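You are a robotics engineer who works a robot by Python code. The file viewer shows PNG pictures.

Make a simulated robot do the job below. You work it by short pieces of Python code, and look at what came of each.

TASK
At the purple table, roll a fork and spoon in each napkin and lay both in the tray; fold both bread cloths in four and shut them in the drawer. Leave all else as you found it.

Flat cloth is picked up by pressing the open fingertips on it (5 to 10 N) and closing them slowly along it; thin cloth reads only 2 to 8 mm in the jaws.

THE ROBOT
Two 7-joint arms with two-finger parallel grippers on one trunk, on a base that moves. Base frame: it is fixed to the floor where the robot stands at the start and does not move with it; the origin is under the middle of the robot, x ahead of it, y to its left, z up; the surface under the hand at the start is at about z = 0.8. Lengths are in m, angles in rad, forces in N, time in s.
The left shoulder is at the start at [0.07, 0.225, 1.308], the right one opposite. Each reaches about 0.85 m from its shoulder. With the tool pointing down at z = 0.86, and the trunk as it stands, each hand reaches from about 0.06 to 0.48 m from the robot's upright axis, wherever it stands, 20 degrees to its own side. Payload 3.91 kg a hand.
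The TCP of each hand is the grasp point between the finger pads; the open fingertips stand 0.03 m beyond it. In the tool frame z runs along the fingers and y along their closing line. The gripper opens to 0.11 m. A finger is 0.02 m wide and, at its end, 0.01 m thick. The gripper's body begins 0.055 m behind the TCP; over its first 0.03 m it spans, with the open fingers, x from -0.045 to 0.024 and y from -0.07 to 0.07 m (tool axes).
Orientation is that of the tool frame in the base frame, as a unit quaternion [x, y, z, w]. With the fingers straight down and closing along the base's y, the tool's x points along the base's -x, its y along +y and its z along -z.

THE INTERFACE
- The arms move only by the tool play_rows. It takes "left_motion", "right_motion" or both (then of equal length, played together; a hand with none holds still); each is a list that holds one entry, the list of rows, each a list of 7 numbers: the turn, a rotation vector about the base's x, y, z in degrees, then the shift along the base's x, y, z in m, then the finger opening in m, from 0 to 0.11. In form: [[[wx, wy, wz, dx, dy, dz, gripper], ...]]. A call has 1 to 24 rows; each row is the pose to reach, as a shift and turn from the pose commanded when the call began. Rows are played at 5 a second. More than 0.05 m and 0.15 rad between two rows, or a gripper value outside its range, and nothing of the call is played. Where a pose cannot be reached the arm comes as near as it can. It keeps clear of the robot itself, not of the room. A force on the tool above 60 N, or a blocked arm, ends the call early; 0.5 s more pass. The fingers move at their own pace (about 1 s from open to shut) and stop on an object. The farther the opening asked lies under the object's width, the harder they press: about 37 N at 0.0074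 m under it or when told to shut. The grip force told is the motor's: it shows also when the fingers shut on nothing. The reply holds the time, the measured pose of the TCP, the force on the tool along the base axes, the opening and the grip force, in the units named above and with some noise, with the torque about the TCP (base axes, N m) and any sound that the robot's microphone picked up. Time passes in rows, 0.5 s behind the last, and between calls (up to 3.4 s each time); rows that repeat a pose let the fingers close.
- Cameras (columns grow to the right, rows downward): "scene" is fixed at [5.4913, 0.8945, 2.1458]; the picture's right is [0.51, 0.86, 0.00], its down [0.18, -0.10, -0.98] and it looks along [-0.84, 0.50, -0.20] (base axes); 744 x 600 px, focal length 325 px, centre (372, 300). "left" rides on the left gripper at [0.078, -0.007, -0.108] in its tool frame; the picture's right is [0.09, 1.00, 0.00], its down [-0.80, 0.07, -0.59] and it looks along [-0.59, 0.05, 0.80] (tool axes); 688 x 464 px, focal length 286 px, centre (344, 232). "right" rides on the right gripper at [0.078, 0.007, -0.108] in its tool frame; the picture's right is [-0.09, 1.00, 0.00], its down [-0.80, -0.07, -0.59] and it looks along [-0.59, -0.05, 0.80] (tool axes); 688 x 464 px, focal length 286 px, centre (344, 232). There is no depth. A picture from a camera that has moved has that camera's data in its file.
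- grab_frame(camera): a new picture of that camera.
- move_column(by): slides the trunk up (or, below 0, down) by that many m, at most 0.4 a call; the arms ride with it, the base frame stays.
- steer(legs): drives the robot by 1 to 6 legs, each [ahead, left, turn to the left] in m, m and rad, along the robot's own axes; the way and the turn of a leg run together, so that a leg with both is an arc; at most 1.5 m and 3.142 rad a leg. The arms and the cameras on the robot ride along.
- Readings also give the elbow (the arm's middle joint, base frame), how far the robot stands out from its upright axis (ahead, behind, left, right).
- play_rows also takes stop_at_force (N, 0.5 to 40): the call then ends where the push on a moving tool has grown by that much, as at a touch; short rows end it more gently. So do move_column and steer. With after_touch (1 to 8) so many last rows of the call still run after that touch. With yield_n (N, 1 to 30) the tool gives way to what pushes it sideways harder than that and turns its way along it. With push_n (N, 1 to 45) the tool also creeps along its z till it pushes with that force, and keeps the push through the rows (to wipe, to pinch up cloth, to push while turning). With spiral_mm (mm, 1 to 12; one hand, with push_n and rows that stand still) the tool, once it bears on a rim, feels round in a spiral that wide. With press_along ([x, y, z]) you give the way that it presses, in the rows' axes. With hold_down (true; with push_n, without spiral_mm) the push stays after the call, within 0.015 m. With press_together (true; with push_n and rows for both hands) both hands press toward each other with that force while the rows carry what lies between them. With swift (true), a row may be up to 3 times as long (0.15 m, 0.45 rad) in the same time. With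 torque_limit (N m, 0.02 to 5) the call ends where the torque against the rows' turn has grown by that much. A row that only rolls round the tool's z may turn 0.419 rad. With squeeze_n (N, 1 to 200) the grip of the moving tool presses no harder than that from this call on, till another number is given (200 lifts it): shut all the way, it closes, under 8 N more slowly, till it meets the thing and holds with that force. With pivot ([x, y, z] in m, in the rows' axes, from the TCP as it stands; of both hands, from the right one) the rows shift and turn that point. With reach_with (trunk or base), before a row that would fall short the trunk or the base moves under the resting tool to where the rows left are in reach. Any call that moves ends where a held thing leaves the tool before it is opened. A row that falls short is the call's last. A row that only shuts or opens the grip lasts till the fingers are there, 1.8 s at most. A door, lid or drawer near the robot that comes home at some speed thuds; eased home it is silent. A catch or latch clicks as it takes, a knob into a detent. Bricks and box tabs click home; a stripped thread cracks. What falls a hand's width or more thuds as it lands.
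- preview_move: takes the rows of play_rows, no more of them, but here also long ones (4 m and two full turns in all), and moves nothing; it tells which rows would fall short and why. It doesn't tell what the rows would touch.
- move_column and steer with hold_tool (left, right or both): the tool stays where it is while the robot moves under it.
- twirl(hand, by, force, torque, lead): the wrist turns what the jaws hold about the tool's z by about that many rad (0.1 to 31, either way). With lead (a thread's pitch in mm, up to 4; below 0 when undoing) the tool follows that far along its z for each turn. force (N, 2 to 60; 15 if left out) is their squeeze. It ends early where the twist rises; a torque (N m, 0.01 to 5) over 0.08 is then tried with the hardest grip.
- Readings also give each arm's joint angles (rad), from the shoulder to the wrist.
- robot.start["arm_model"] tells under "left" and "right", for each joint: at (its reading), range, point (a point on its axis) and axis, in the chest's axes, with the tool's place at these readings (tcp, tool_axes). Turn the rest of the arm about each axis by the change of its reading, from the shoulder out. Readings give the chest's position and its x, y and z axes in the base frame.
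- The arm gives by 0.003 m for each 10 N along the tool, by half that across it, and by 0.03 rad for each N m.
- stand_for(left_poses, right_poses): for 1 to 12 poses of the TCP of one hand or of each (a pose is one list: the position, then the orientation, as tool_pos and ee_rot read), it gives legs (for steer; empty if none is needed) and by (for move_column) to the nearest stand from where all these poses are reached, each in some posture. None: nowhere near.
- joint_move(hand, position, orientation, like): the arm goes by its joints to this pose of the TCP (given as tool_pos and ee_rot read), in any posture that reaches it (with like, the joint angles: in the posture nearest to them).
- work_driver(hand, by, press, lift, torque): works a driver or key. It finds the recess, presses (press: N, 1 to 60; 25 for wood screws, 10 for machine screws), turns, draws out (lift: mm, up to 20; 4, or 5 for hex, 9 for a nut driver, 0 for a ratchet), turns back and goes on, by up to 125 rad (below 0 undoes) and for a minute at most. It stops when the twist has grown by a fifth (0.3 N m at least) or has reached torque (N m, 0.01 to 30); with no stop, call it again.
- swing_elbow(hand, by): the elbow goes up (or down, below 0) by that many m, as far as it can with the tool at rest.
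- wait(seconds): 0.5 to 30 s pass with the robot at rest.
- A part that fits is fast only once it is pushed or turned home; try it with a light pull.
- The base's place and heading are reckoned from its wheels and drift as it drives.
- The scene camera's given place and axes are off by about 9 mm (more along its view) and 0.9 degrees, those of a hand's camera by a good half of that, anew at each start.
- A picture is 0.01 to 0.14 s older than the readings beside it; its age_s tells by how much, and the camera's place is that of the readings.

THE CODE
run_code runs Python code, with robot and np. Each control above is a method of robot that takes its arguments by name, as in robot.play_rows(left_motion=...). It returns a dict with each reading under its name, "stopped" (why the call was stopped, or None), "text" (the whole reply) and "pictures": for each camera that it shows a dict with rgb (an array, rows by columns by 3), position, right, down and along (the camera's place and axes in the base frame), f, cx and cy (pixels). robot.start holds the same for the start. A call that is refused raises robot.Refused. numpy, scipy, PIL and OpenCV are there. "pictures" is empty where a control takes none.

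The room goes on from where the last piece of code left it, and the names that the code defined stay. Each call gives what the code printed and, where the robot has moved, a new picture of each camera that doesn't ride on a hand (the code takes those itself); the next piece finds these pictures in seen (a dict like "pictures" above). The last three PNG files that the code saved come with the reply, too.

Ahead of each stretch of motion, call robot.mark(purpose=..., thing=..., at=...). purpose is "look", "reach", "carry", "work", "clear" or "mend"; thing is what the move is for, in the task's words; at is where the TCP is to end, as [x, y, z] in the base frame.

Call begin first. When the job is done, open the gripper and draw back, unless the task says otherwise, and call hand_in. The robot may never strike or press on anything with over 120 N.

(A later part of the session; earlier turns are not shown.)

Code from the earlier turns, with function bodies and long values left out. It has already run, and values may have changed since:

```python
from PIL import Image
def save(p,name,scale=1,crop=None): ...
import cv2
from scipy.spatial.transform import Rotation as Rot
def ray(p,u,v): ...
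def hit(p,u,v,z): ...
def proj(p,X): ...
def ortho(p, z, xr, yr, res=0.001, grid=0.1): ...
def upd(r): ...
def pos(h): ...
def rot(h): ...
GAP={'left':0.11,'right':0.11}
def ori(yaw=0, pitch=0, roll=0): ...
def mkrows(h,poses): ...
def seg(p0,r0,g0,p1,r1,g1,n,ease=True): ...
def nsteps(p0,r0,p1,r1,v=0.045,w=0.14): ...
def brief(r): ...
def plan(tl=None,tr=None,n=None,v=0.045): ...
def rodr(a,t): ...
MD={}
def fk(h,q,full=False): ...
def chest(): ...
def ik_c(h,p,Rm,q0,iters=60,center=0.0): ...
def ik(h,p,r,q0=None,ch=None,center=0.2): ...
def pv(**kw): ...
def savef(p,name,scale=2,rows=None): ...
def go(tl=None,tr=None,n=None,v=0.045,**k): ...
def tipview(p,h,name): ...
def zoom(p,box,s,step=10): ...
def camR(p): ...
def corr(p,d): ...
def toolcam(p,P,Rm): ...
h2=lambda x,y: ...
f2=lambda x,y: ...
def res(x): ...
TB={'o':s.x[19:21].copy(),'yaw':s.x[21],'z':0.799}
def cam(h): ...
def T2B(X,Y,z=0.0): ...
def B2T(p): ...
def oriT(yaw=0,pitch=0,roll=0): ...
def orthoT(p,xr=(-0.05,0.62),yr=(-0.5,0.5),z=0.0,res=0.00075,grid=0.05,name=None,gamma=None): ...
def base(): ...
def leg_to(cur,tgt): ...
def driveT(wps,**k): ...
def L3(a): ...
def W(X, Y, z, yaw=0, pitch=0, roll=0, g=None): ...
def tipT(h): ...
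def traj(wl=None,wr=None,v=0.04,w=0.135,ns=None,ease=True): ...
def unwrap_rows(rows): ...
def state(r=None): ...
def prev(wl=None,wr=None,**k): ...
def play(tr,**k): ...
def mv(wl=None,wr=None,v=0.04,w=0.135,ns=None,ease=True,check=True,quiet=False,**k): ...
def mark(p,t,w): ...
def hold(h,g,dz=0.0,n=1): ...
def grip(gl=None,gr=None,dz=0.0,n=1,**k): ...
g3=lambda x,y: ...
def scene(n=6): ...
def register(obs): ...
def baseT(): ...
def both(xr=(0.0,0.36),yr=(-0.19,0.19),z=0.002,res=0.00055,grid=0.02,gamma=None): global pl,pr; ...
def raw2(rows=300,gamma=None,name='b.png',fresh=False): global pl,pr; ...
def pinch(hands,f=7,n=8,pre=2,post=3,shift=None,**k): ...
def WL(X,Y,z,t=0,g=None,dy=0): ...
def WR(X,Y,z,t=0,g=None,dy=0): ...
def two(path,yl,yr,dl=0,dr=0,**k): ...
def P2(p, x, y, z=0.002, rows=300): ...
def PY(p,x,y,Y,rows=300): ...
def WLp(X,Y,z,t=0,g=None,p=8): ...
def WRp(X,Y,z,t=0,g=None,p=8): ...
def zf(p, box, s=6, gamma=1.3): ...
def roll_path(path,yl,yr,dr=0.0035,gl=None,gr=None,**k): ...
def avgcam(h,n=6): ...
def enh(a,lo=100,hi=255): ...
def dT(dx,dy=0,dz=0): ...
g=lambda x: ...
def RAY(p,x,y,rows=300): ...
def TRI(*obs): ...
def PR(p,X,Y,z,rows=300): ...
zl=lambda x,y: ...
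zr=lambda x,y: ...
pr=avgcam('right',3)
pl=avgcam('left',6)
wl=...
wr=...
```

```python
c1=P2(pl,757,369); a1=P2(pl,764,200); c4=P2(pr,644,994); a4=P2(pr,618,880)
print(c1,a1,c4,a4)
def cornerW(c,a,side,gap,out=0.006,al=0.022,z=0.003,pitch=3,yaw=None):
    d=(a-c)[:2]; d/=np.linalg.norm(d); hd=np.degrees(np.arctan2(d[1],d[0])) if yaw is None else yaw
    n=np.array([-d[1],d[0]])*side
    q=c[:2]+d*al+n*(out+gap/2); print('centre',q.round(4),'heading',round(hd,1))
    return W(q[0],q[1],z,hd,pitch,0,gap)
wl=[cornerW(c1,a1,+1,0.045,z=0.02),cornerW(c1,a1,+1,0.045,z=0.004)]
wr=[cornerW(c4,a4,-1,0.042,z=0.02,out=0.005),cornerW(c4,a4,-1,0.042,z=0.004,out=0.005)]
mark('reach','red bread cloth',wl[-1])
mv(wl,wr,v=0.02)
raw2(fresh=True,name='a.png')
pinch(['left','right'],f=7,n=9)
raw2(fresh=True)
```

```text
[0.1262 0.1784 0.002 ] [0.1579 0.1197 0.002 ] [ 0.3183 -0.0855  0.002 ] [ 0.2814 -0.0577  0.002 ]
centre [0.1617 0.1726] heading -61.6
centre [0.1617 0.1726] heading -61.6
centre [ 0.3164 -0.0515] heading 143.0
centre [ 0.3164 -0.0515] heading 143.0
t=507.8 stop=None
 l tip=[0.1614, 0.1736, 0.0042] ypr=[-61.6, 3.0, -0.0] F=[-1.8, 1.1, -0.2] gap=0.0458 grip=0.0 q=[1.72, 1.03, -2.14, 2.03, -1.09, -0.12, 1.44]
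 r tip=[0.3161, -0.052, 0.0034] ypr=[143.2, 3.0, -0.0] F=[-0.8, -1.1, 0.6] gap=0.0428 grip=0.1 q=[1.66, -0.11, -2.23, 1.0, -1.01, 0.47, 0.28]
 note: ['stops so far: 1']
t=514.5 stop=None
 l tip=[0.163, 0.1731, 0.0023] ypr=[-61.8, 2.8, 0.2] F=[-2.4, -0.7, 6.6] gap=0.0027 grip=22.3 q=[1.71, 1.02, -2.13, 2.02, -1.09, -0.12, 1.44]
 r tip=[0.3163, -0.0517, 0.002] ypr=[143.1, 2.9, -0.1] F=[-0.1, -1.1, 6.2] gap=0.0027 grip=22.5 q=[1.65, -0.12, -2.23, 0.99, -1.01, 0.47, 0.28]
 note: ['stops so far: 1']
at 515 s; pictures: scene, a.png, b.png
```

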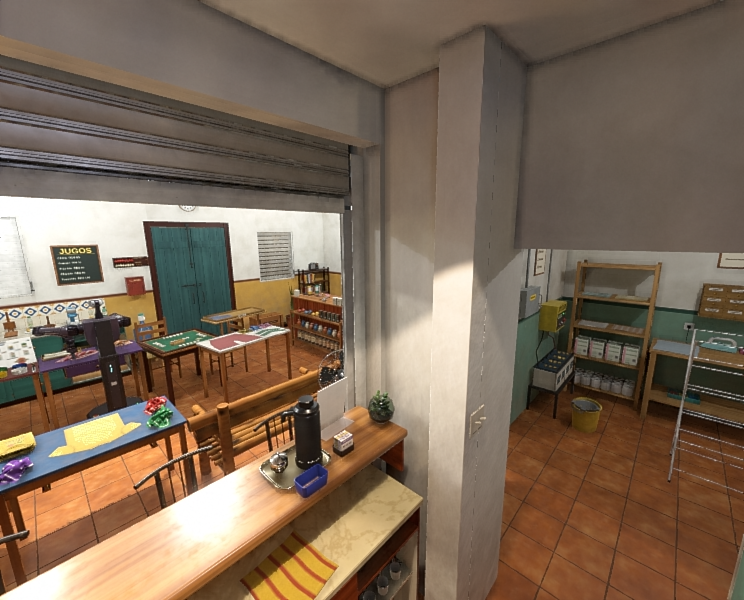

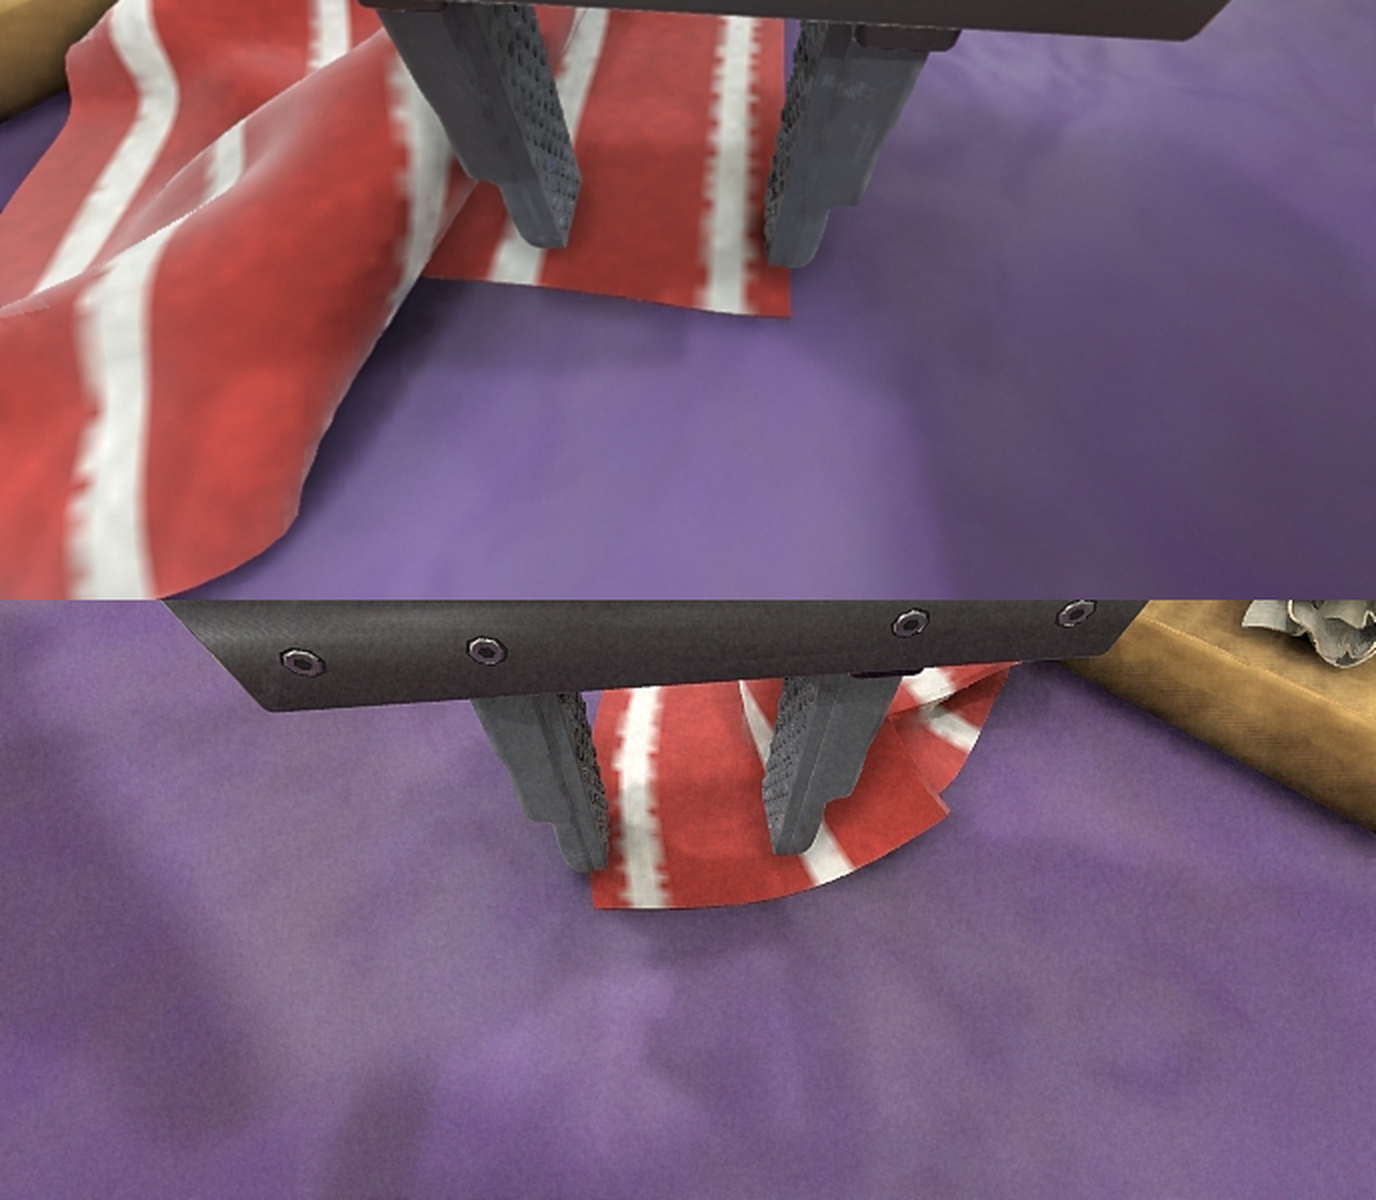

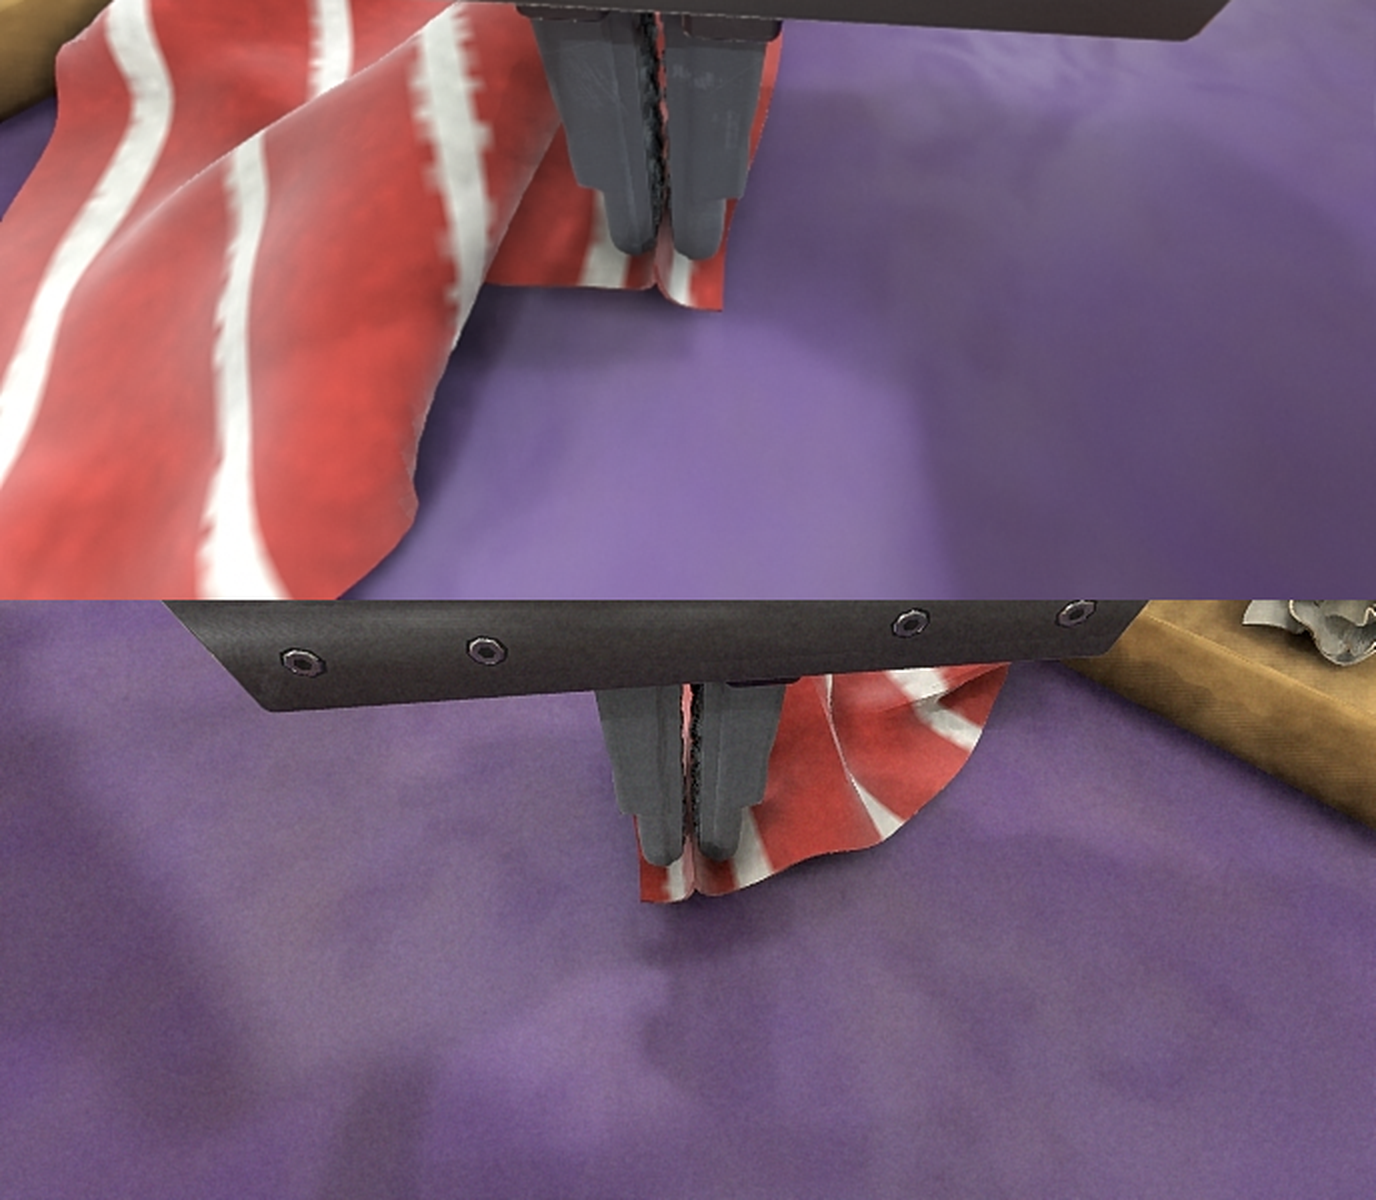

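```python
def pair(X,Y,z,ang=0,d=0.28,t=0,p=5,g=None):
    # edge's middle at X,Y; ang = turn of the edge from the Y axis
    a=np.radians(ang); u=np.array([-np.sin(a),np.cos(a)])*d/2
    Rz=Rot.from_euler('z',TB['yaw']+a)
    out=[]
    for s,yaw in ((1,-90),(-1,90)):
        r=Rz*Rot.from_euler('y',-t,degrees=True)*ori(yaw,p,0)
        out.append((T2B(X+s*u[0],Y+s*u[1],z)-r.apply([0,0,0.03]),r,g))
    return out
def mv2(ps,**k): return mv([p[0] for p in ps],[p[1] for p in ps],**k)
def prev2(ps,**k): return prev([p[0] for p in ps],[p[1] for p in ps],**k)
ps=[pair(0.235,0.062,0.05,34,0.274),pair(0.20,0.09,0.17,20,0.278),pair(0.14,0.13,0.27,6,0.28,p=8),pair(0.10,0.14,0.31,0,0.281,p=10)]
print(prev2(ps))
print(prev2(ps+[pair(0.05,0.14,0.29,0,0.281,p=10),pair(0.15,0.14,0.2,0,0.281,p=10),pair(0.30,0.14,0.12,0,0.281,p=10),pair(0.2,0.14,0.11,0,0.281,p=10),pair(0.10,0.14,0.01,0,0.281,p=5)]))
```

```text
(13, 'left hand would fall short: row 9, 10, 11, 12, 13 (row 9: joint 3, 5 at its end (1 is at the shoulder); short by 0.01 m and 0.017 rad; another posture of the arm reaches the last pose; with reach_with the robot looks for a place from which the rows are in reach)')
(28, 'left hand would fall short: row 8, 9, 10, 11, 12, 13, 14, 15 (row 8: joint 3, 5 at its end (1 is at the shoulder); short by 0.022 m and 0.052 rad; another posture of the arm reaches the last pose; with reach_with the robot looks for a place from which the rows are in reach)')
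at 515 s; pictures: scene
```

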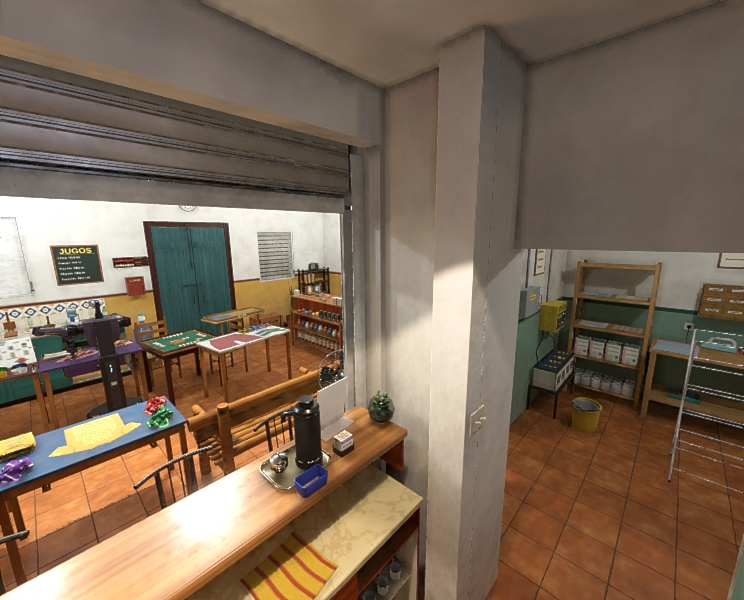

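```python
for t,p in ((0,20),(-10,12),(-10,20),(-18,12),(-18,20),(0,30)):
    ps=[pair(0.235,0.062,0.05,34,0.274),pair(0.20,0.09,0.17,20,0.278,t/3,(p+10)/3),pair(0.14,0.13,0.27,6,0.28,t*0.8,p*0.9),pair(0.10,0.14,0.31,0,0.281,t,p)]
    print(t,p,prev2(ps+[pair(0.05,0.14,0.29,0,0.281,t,p),pair(0.15,0.14,0.2,0,0.281,t,p),pair(0.30,0.14,0.12,0,0.281,0,10),pair(0.2,0.14,0.11,0,0.281,p=10),pair(0.10,0.14,0.01,0,0.281,p=5)])[1][:260])
```

```text
0 20 left hand would fall short: row 8, 9, 10, 11, 12, 13, 14, 15 (row 8: joint 3, 5 at its end (1 is at the shoulder); short by 0.033 m and 0.07 rad; another posture of the arm reaches the last pose; with reach_with the robot looks for a place from which the rows 
-10 12 left hand would fall short: row 8, 9, 10, 11, 12, 13, 14 (row 8: joint 3, 5 at its end (1 is at the shoulder); short by 0.03 m and 0.07 rad; another posture of the arm reaches the last pose; with reach_with the robot looks for a place from which the rows are i
-10 20 left hand would fall short: row 8, 9, 10, 11, 12, 13, 14 (row 8: joint 3, 5 at its end (1 is at the shoulder); short by 0.035 m and 0.087 rad; another posture of the arm reaches the last pose; with reach_with the robot looks for a place from which the rows are
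-18 12 left hand would fall short: row 8, 9, 10, 11, 12, 13, 14 (row 8: joint 3, 5 at its end (1 is at the shoulder); short by 0.028 m and 0.07 rad; another posture of the arm reaches the last pose; with reach_with the robot looks for a place from which the rows are 
-18 20 left hand would fall short: row 8, 9, 10, 11, 12, 13, 14 (row 8: joint 3, 5 at its end (1 is at the shoulder); short by 0.032 m and 0.087 rad; another posture of the arm reaches the last pose; with reach_with the robot looks for a place from which the rows are
0 30 left hand would fall short: row 7, 8, 9, 10, 11, 12, 13, 14 (row 7: joint 3, 5 at its end (1 is at the shoulder); short by 0.019 m and 0.052 rad; another posture of the arm reaches the last pose; with reach_with the robot looks for a place from which the rows
at 515 s; pictures: scene
```

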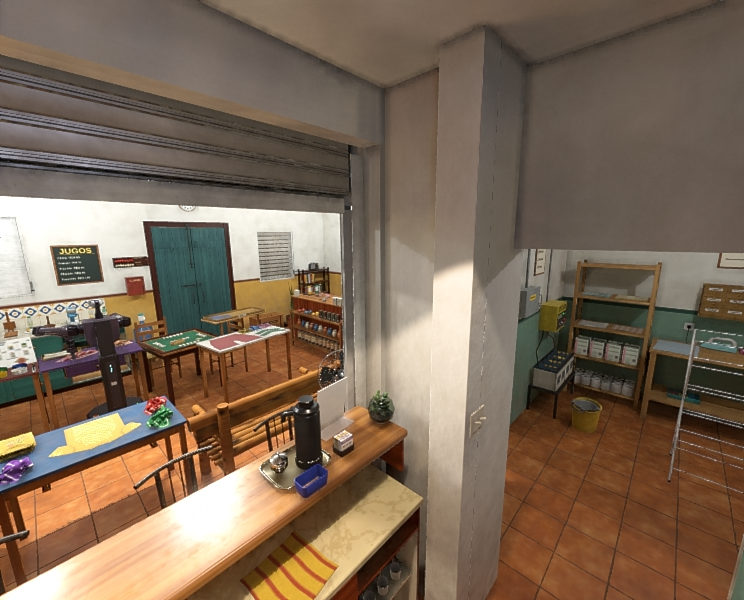

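```python
ps=[pair(0.235,0.062,0.04,34,0.274),pair(0.19,0.09,0.12,20,0.278,0,6),pair(0.12,0.13,0.16,6,0.28,0,8),pair(0.085,0.14,0.17,0,0.281,0,8)]
print(prev2(ps))
mark('work','red bread cloth',pair(0.085,0.14,0.31)[0])
mv2(ps,v=0.035)
upd(robot.move_column(by=0.14)); state()
raw2(fresh=True)
```

```text
(11, 'left hand would fall short: row 9, 10, 11 (row 9: joint 3, 5 at its end (1 is at the shoulder); short by 0.023 m and 0.07 rad; another posture of the arm reaches the last pose; with reach_with the robot looks for a place from which the rows are in reach)')
NOT PLAYED: left hand would fall short: row 9, 10, 11, 12 (row 9: joint 3, 5 at its end (1 is at the shoulder); short by 0.006 m and 0.017 rad; another posture of the arm reaches the last pose; with reach_with the robot looks for a place from which the rows are in reach)
Traceback (most recent call last):
  File "code175", line 4, in <module>
    mv2(ps,v=0.035)
    ~~~^^^^^^^^^^^^
  File "code173", line 10, in mv2
    def mv2(ps,**k): return mv([p[0] for p in ps],[p[1] for p in ps],**k)
                            ~~^^^^^^^^^^^^^^^^^^^^^^^^^^^^^^^^^^^^^^^^^^^
  File "code14", line 60, in mv
    if 'every row is in reach' not in t: print('NOT PLAYED:',t); raise RuntimeError('reach')
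                                                                 ^^^^^^^^^^^^^^^^^^^^^^^^^^^
RuntimeError: reach
at 515 s; pictures: scene
```

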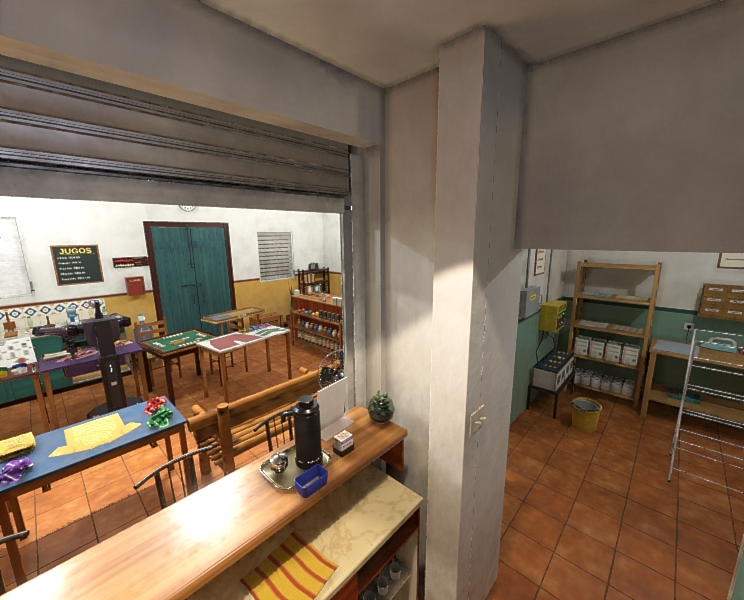

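```python
print(robot.start['arm_model']['left'].keys() if hasattr(robot.start['arm_model']['left'],'keys') else type(robot.start['arm_model']['left']))
print({k:(np.round(v,2).tolist() if k!='R' else '') for k,v in MD['left'].items() if k not in('pt','ax')})
for Yc in (0.05,0.02):
  for t,p in ((0,8),(-10,8),(-15,3)):
    ps=[pair(0.235,0.06,0.05,34,0.274),pair(0.20,Yc,0.17,20,0.278,t/3,p),pair(0.14,Yc,0.27,6,0.28,t*0.8,p),pair(0.10,Yc,0.31,0,0.281,t,p)]
    print(Yc,t,p,prev2(ps+[pair(0.05,Yc,0.29,0,0.281,t,p),pair(0.15,Yc,0.2,0,0.281,t,p),pair(0.30,Yc,0.12,0,0.281,0,p),pair(0.2,Yc,0.11,0,0.281,p=p),pair(0.10,Yc,0.01,0,0.281,p=5)])[1][:200])
```

```text
dict_keys(['at', 'range', 'point', 'axis', 'slides', 'tcp', 'tool_axes'])
{'at': [-0.37, 0.2, -0.47, 2.28, 0.0, -1.86, 0.51], 'rng': [[-1.15, 2.97], [-0.4, 2.57], [-2.57, 2.57], [0.03, 2.51], [-1.47, 1.47], [-2.01, 2.01], [-3.0, 3.0]], 'tcp': [0.28, 0.11, -0.39], 'R': ''}
0.05 0 8 left hand would fall short: row 10, 11, 12 (row 10: joint 1, 5 at its end (1 is at the shoulder); short by 0.019 m and 0.035 rad; another posture of the arm reaches the last pose; with reach_with the 
0.05 -10 8 left hand would fall short: row 11, 12 (row 11: joint 1, 3, 5 at its end (1 is at the shoulder); short by 0.008 m and 0.017 rad; another posture of the arm reaches the last pose; with reach_with the r
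0.05 -15 3 left hand would fall short: row 12 (row 12: joint 1, 3, 5 at its end (1 is at the shoulder); short by 0.007 m and 0.0 rad; another posture of the arm reaches the last pose; with reach_with the robot l
0.02 0 8 left hand would fall short: row 11 (row 11: joint 1, 5 at its end (1 is at the shoulder); short by 0.009 m and 0.0 rad; another posture of the arm reaches the last pose; with reach_with the robot look
0.02 -10 8 every row is in reach
0.02 -15 3 every row is in reach
at 515 s; pictures: scene
```

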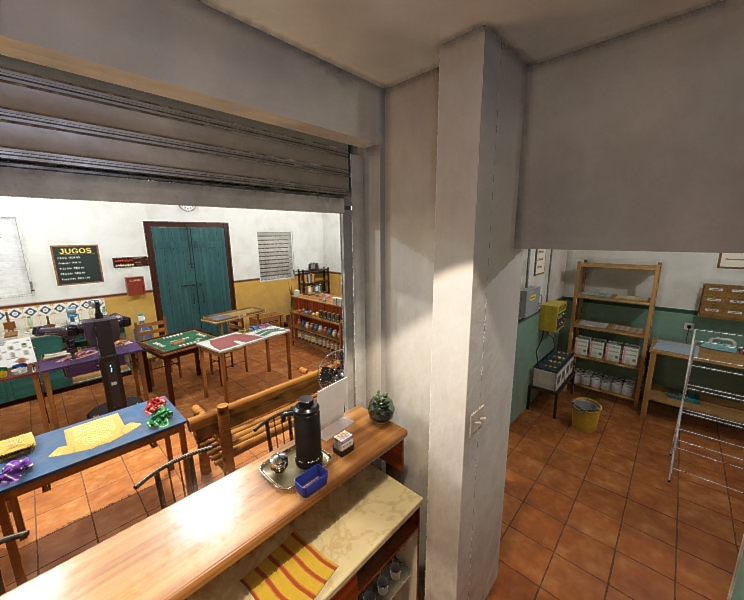

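```python
Yc=0.025
ps=[pair(0.235,0.06,0.05,34,0.274),pair(0.20,0.04,0.17,20,0.278,-4,8),pair(0.14,Yc,0.27,6,0.28,-9,8),pair(0.10,Yc,0.305,0,0.281,-12,8)]
mark('work','red bread cloth',ps[-1][0])
mv2(ps,v=0.035)
raw2(fresh=True)
def scn(X=0.2,Y=0.0,z=0.1,name='d.png'):
    ps=scene(8); uv,a=proj(ps,T2B(X,Y,z)); u,v=np.ravel(uv).astype(int)
    Image.fromarray(cv2.resize(np.ascontiguousarray(ps['rgb'][v-45:v+35,max(0,u-60):u+60]),None,fx=8,fy=8,interpolation=cv2.INTER_CUBIC)).save(name)
scn()
```

```text
t=518.5 stop=None
 l tip=[0.0981, 0.1647, 0.302] ypr=[-88.2, 7.8, -12.3] F=[-2.0, 0.7, 0.2] gap=0.0027 grip=22.7 q=[2.83, 0.9, -2.4, 2.13, -1.46, 0.96, 0.97]
 r tip=[0.0991, -0.1154, 0.302] ypr=[88.6, 7.7, 12.0] F=[-1.1, -0.7, 0.2] gap=0.0025 grip=22.3 q=[2.4, 0.52, -1.83, 2.04, -1.21, 0.91, 1.64]
 note: ['stops so far: 1']
at 522 s; pictures: scene, b.png, d.png
```

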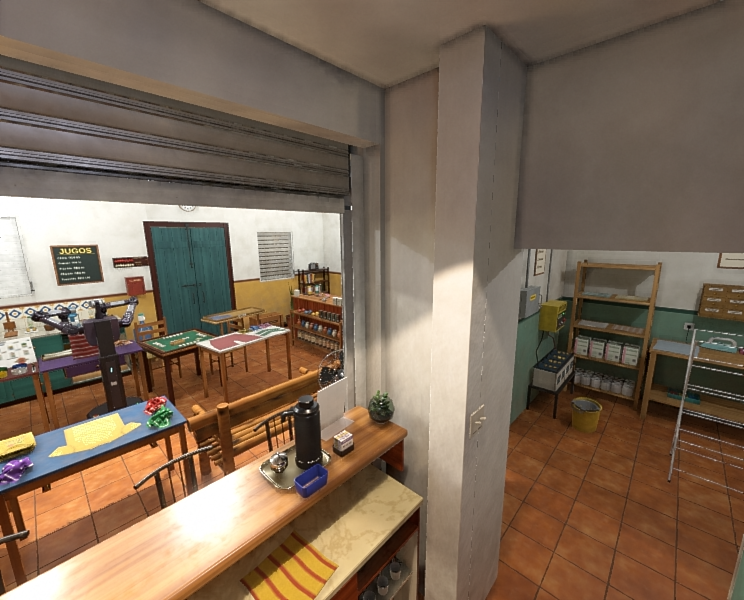

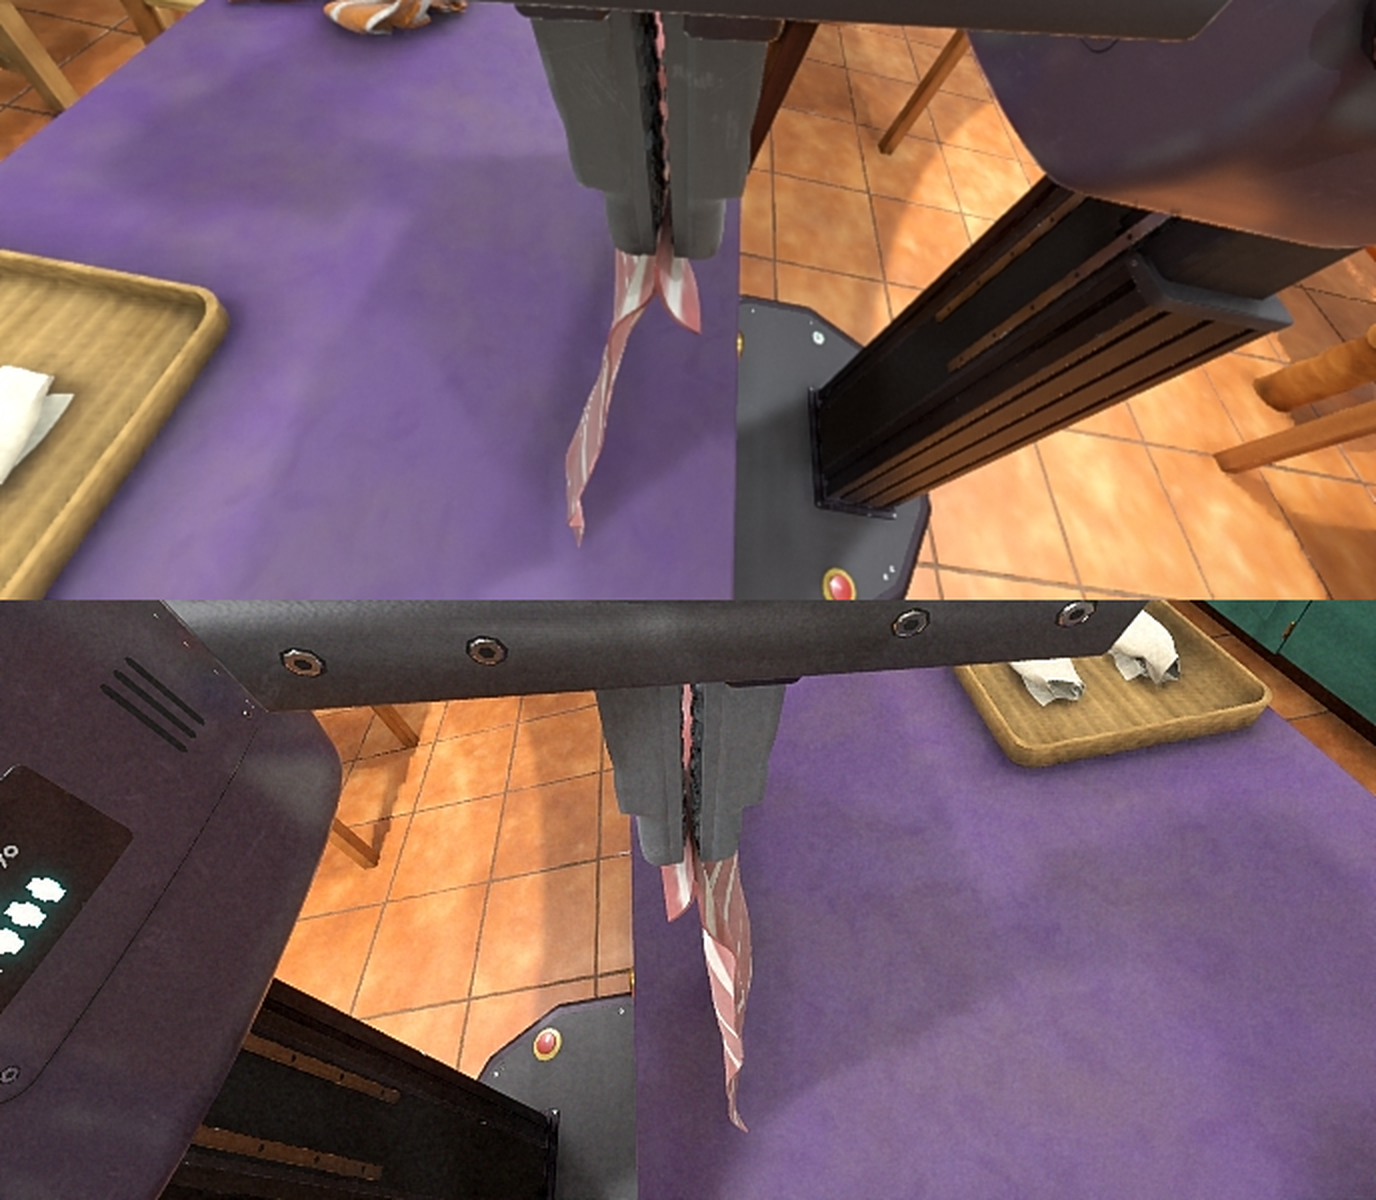

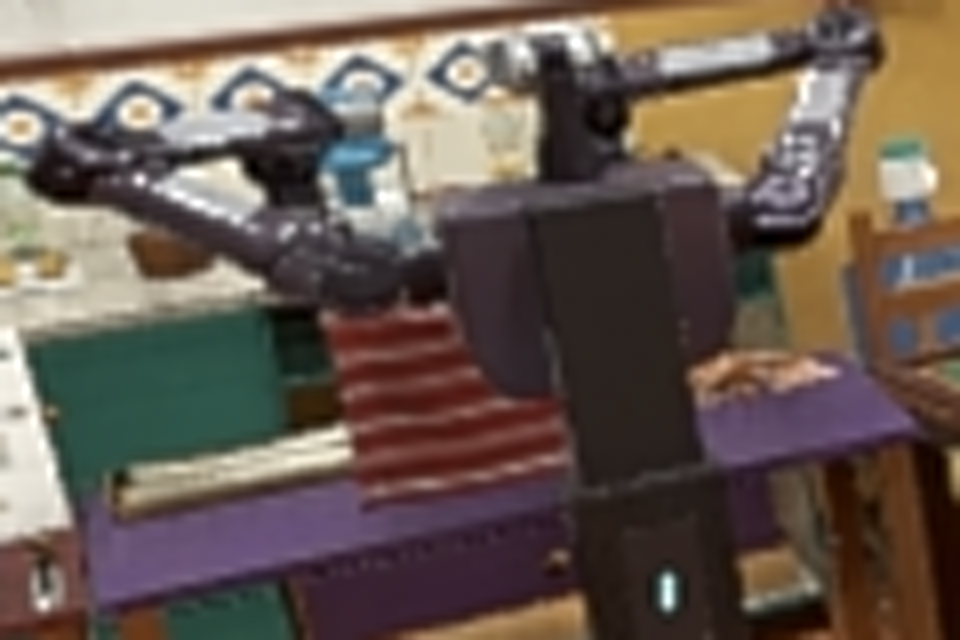

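```python
ps=[pair(0.108,Yc,0.285,0,0.281,-10,8),pair(0.16,Yc,0.235,0,0.281,-5,8),pair(0.235,Yc,0.16,0,0.281,3,8),pair(0.30,Yc,0.105,0,0.281,8,8),pair(0.32,Yc,0.095,0,0.281,8,8)]
mark('work','red bread cloth',ps[-1][0])
mv2(ps,v=0.022)
both(xr=(0.0,0.40),yr=(-0.18,0.23),res=0.0006)
raw2()
```

```text
t=525.4 stop=None
 l tip=[0.3201, 0.1655, 0.0943] ypr=[-91.4, 8.0, 8.1] F=[-0.8, 1.2, 0.2] gap=0.0027 grip=23.0 q=[1.93, 0.81, -2.14, 1.63, -1.04, 0.22, 0.81]
 r tip=[0.3197, -0.116, 0.0942] ypr=[91.0, 8.1, -7.7] F=[0.2, 0.5, -0.9] gap=0.0027 grip=22.7 q=[1.96, 0.28, -2.21, 1.55, -0.87, 0.3, 1.31]
 note: ['stops so far: 1']
at 526 s; pictures: scene, a.png, b.png
```

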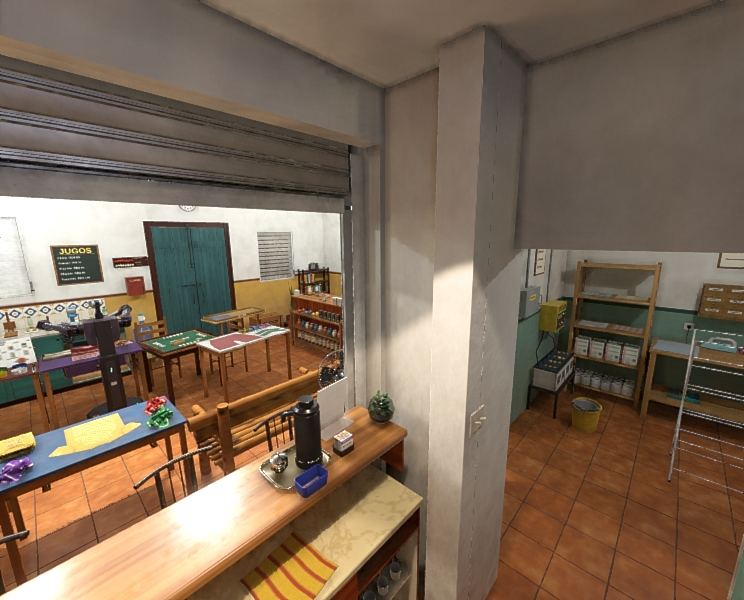

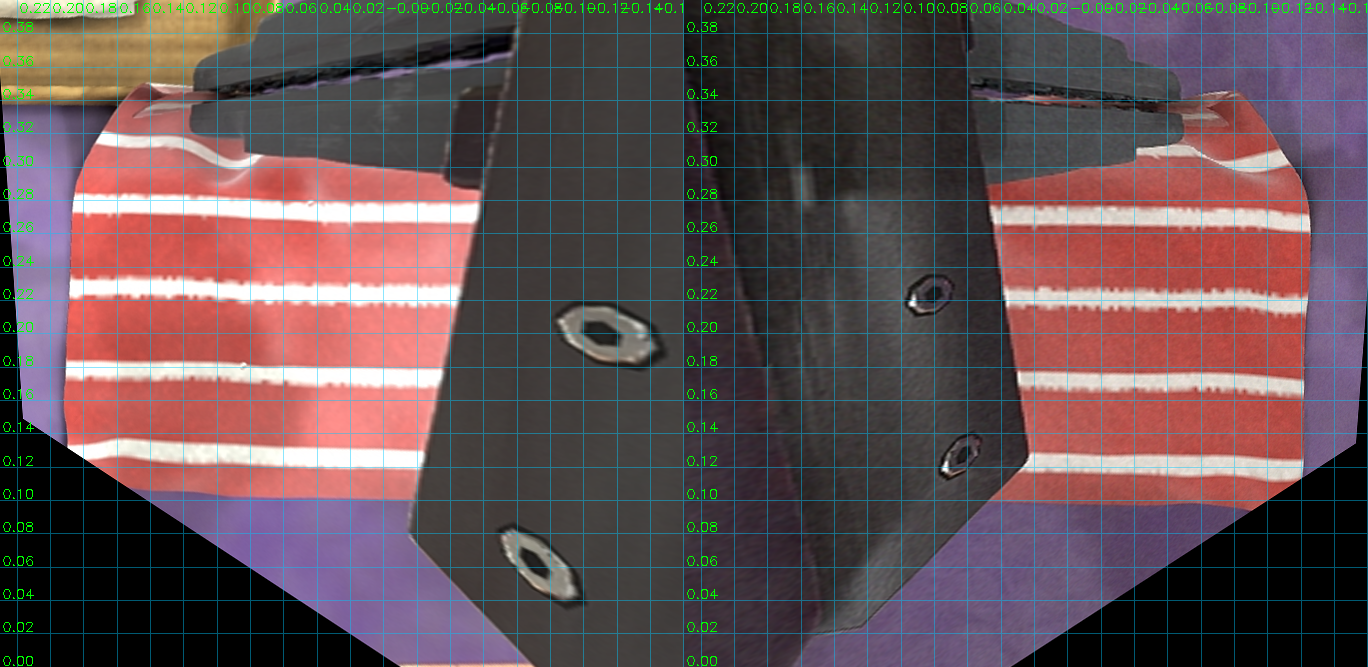

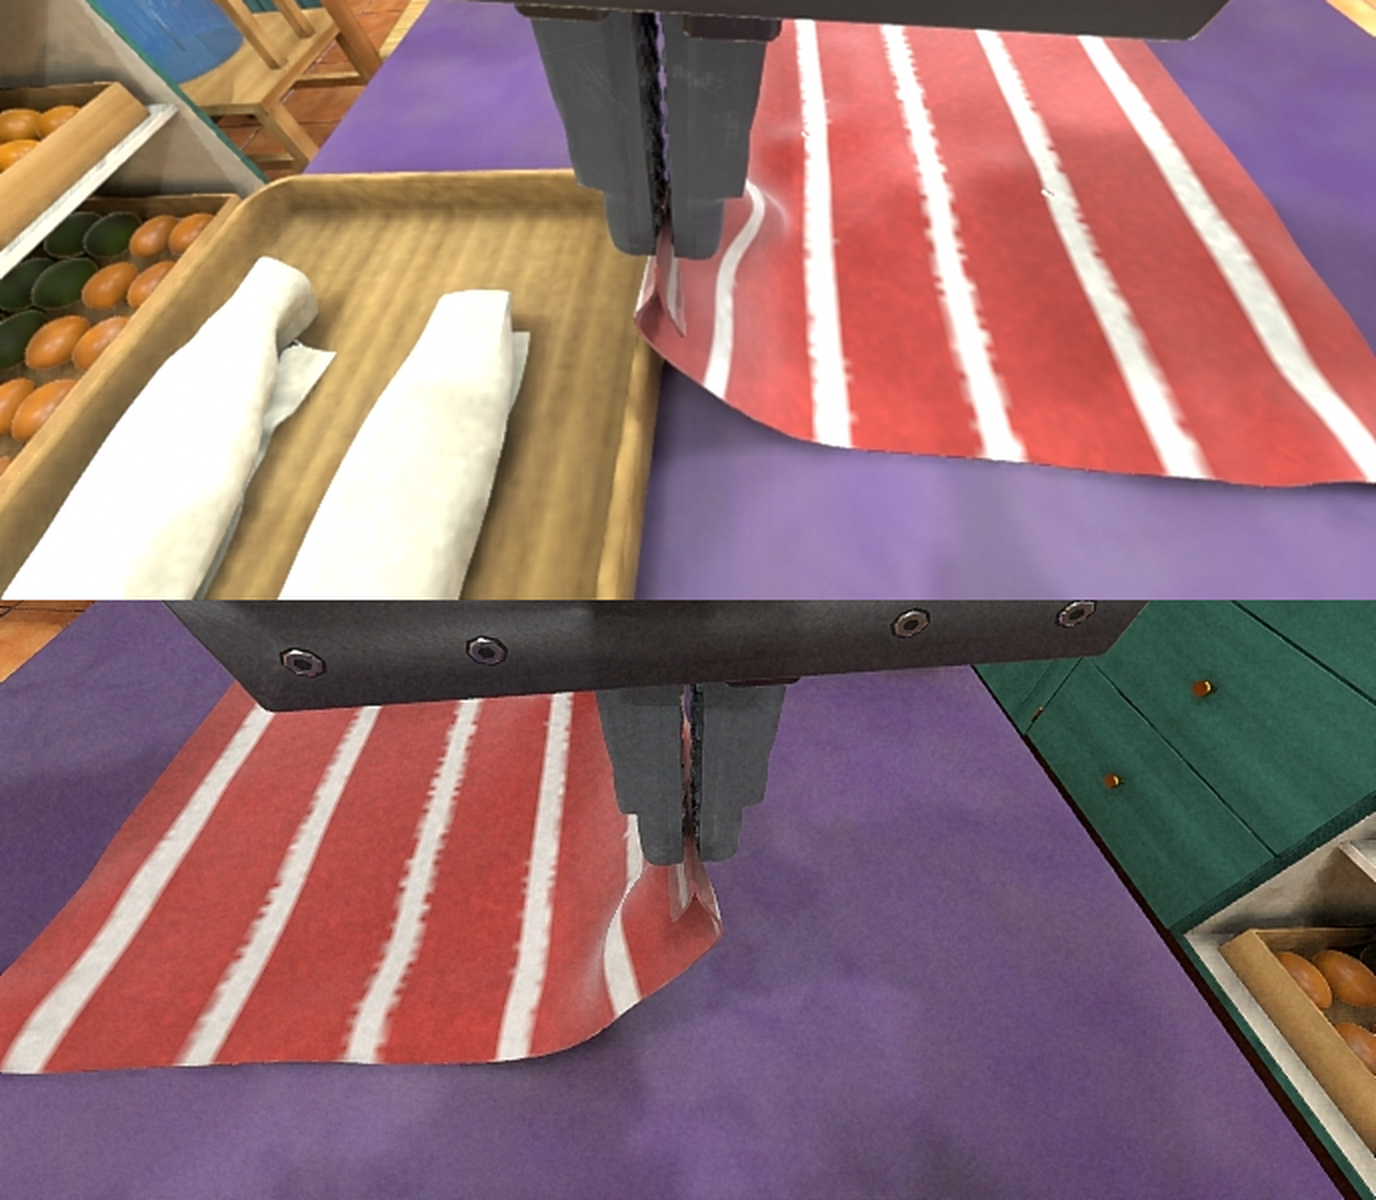

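```python
ps=[pair(0.275,Yc,0.108,0,0.282,4,8),pair(0.225,Yc,0.095,-1,0.283,-4,8),pair(0.18,Yc,0.06,-2,0.284,-8,6),pair(0.152,Yc,0.018,-2.5,0.285,-4,4)]
mark('work','red bread cloth',ps[-1][0])
mv2(ps,v=0.018)
both(xr=(0.04,0.32),yr=(-0.18,0.23),res=0.0006,z=0.004)
raw2()
```

```text
t=529.0 stop=None
 l tip=[0.1572, 0.1671, 0.0192] ypr=[-92.1, 4.1, -4.2] F=[-1.3, 2.2, 0.7] gap=0.0027 grip=22.8 q=[1.8, 0.97, -2.17, 1.99, -1.13, 0.05, 0.93]
 r tip=[0.1457, -0.1173, 0.019] ypr=[87.3, 3.9, 3.9] F=[-0.8, -1.4, 0.2] gap=0.0027 grip=23.0 q=[1.85, 0.31, -2.2, 1.93, -0.9, 0.13, 1.61]
 note: ['stops so far: 1']
at 529 s; pictures: scene, a.png, b.png
```

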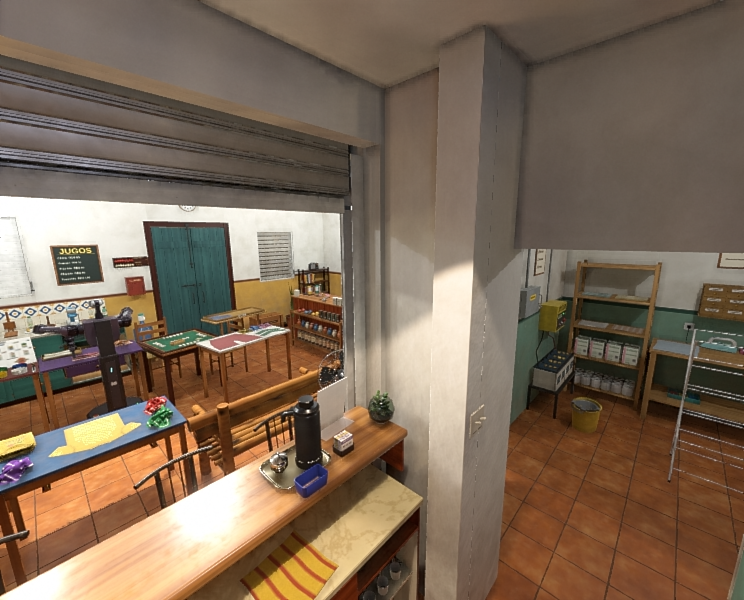

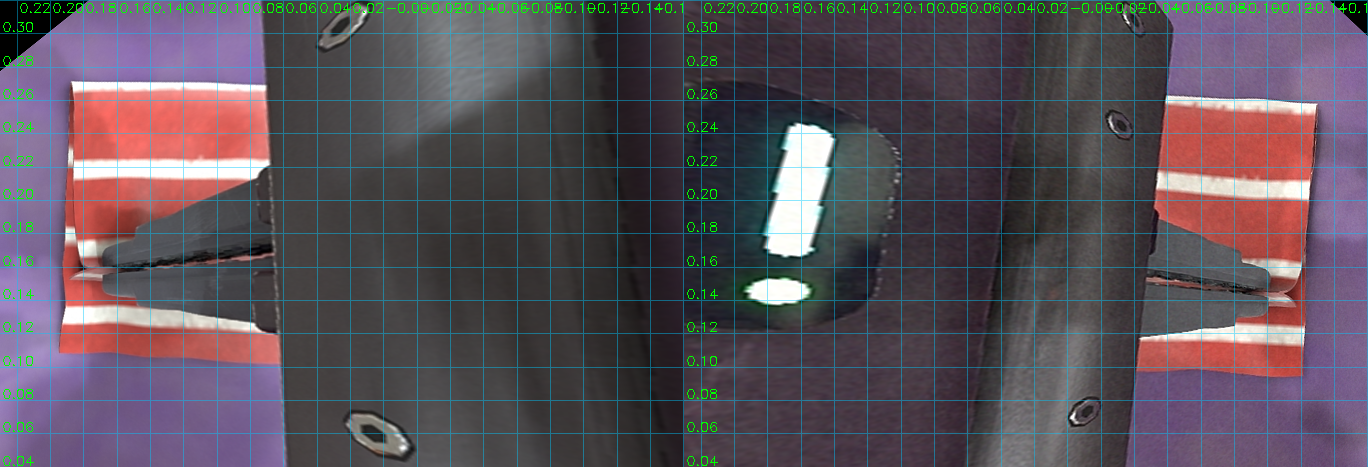

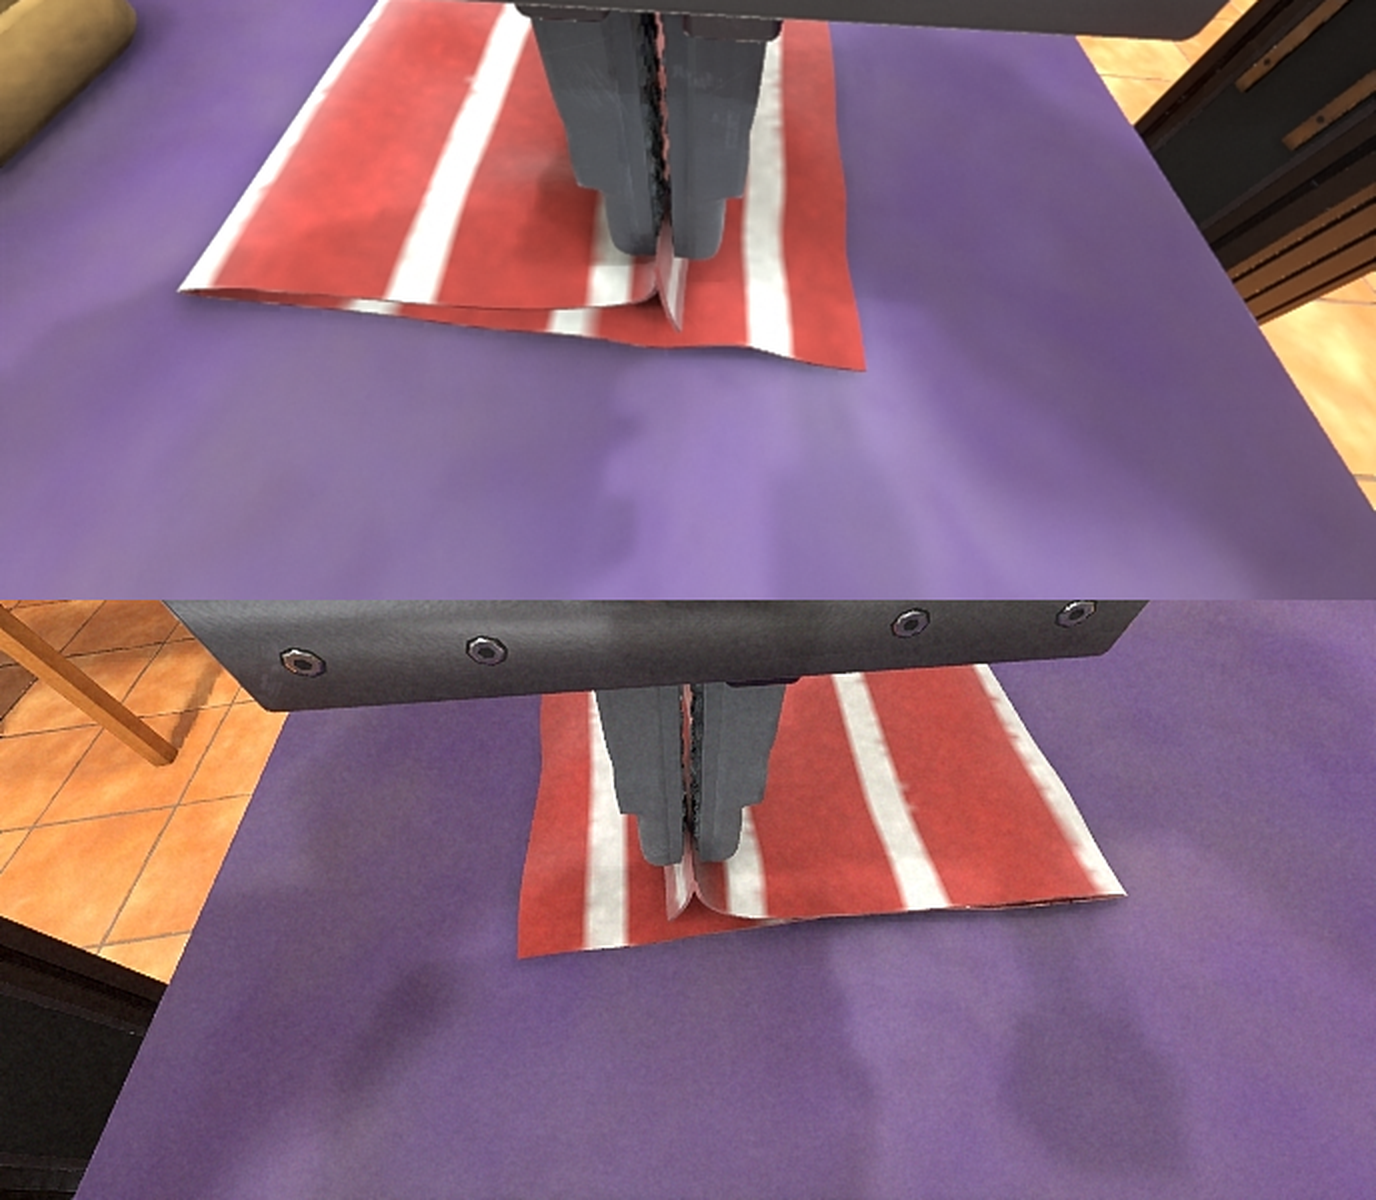

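```python
def unpinch(hands,gap=0.046,dirT=(-1,0),f=5,n=9,extra=0.0,pre=1,**k):
    tr={}
    for h in hands:
        p=pos(h); r_=rot(h); d=dirT[h] if isinstance(dirT,dict) else dirT
        sh=(T2B(d[0],d[1],0)-T2B(0,0,0))*(gap/2+extra); sh[2]=0
        tr[h]=[(p,r_,GAP[h])]*pre+[(p+sh*max(0,i-0.7)/n,r_,0.003+(gap-0.003)*i/n) for i in range(1,n+1)]+[(p+sh,r_,gap)]*2
    r=play(tr,push_n=f,**k); state(r); return r
ps=[pair(0.146,Yc+0.001,0.016,-2.5,0.286,-3,3),pair(0.149,Yc+0.001,0.010,-2.5,0.286,-1,3),pair(0.154,Yc+0.001,0.005,-2.5,0.286,0,3)]
mv2(ps,v=0.005,ease=False)
raw2(fresh=True)
```

```text
t=531.1 stop=None
 l tip=[0.1621, 0.1692, 0.005] ypr=[-92.2, 3.0, 0.1] F=[-1.7, 2.7, 1.5] gap=0.0027 grip=22.5 q=[1.72, 1.0, -2.13, 2.01, -1.1, -0.08, 0.92]
 r tip=[0.1488, -0.1167, 0.0052] ypr=[87.3, 2.8, -0.1] F=[-1.1, -2.6, -0.4] gap=0.0027 grip=22.9 q=[1.83, 0.28, -2.22, 1.94, -0.9, 0.03, 1.64]
 note: ['stops so far: 1']
at 531 s; pictures: scene, b.png
```

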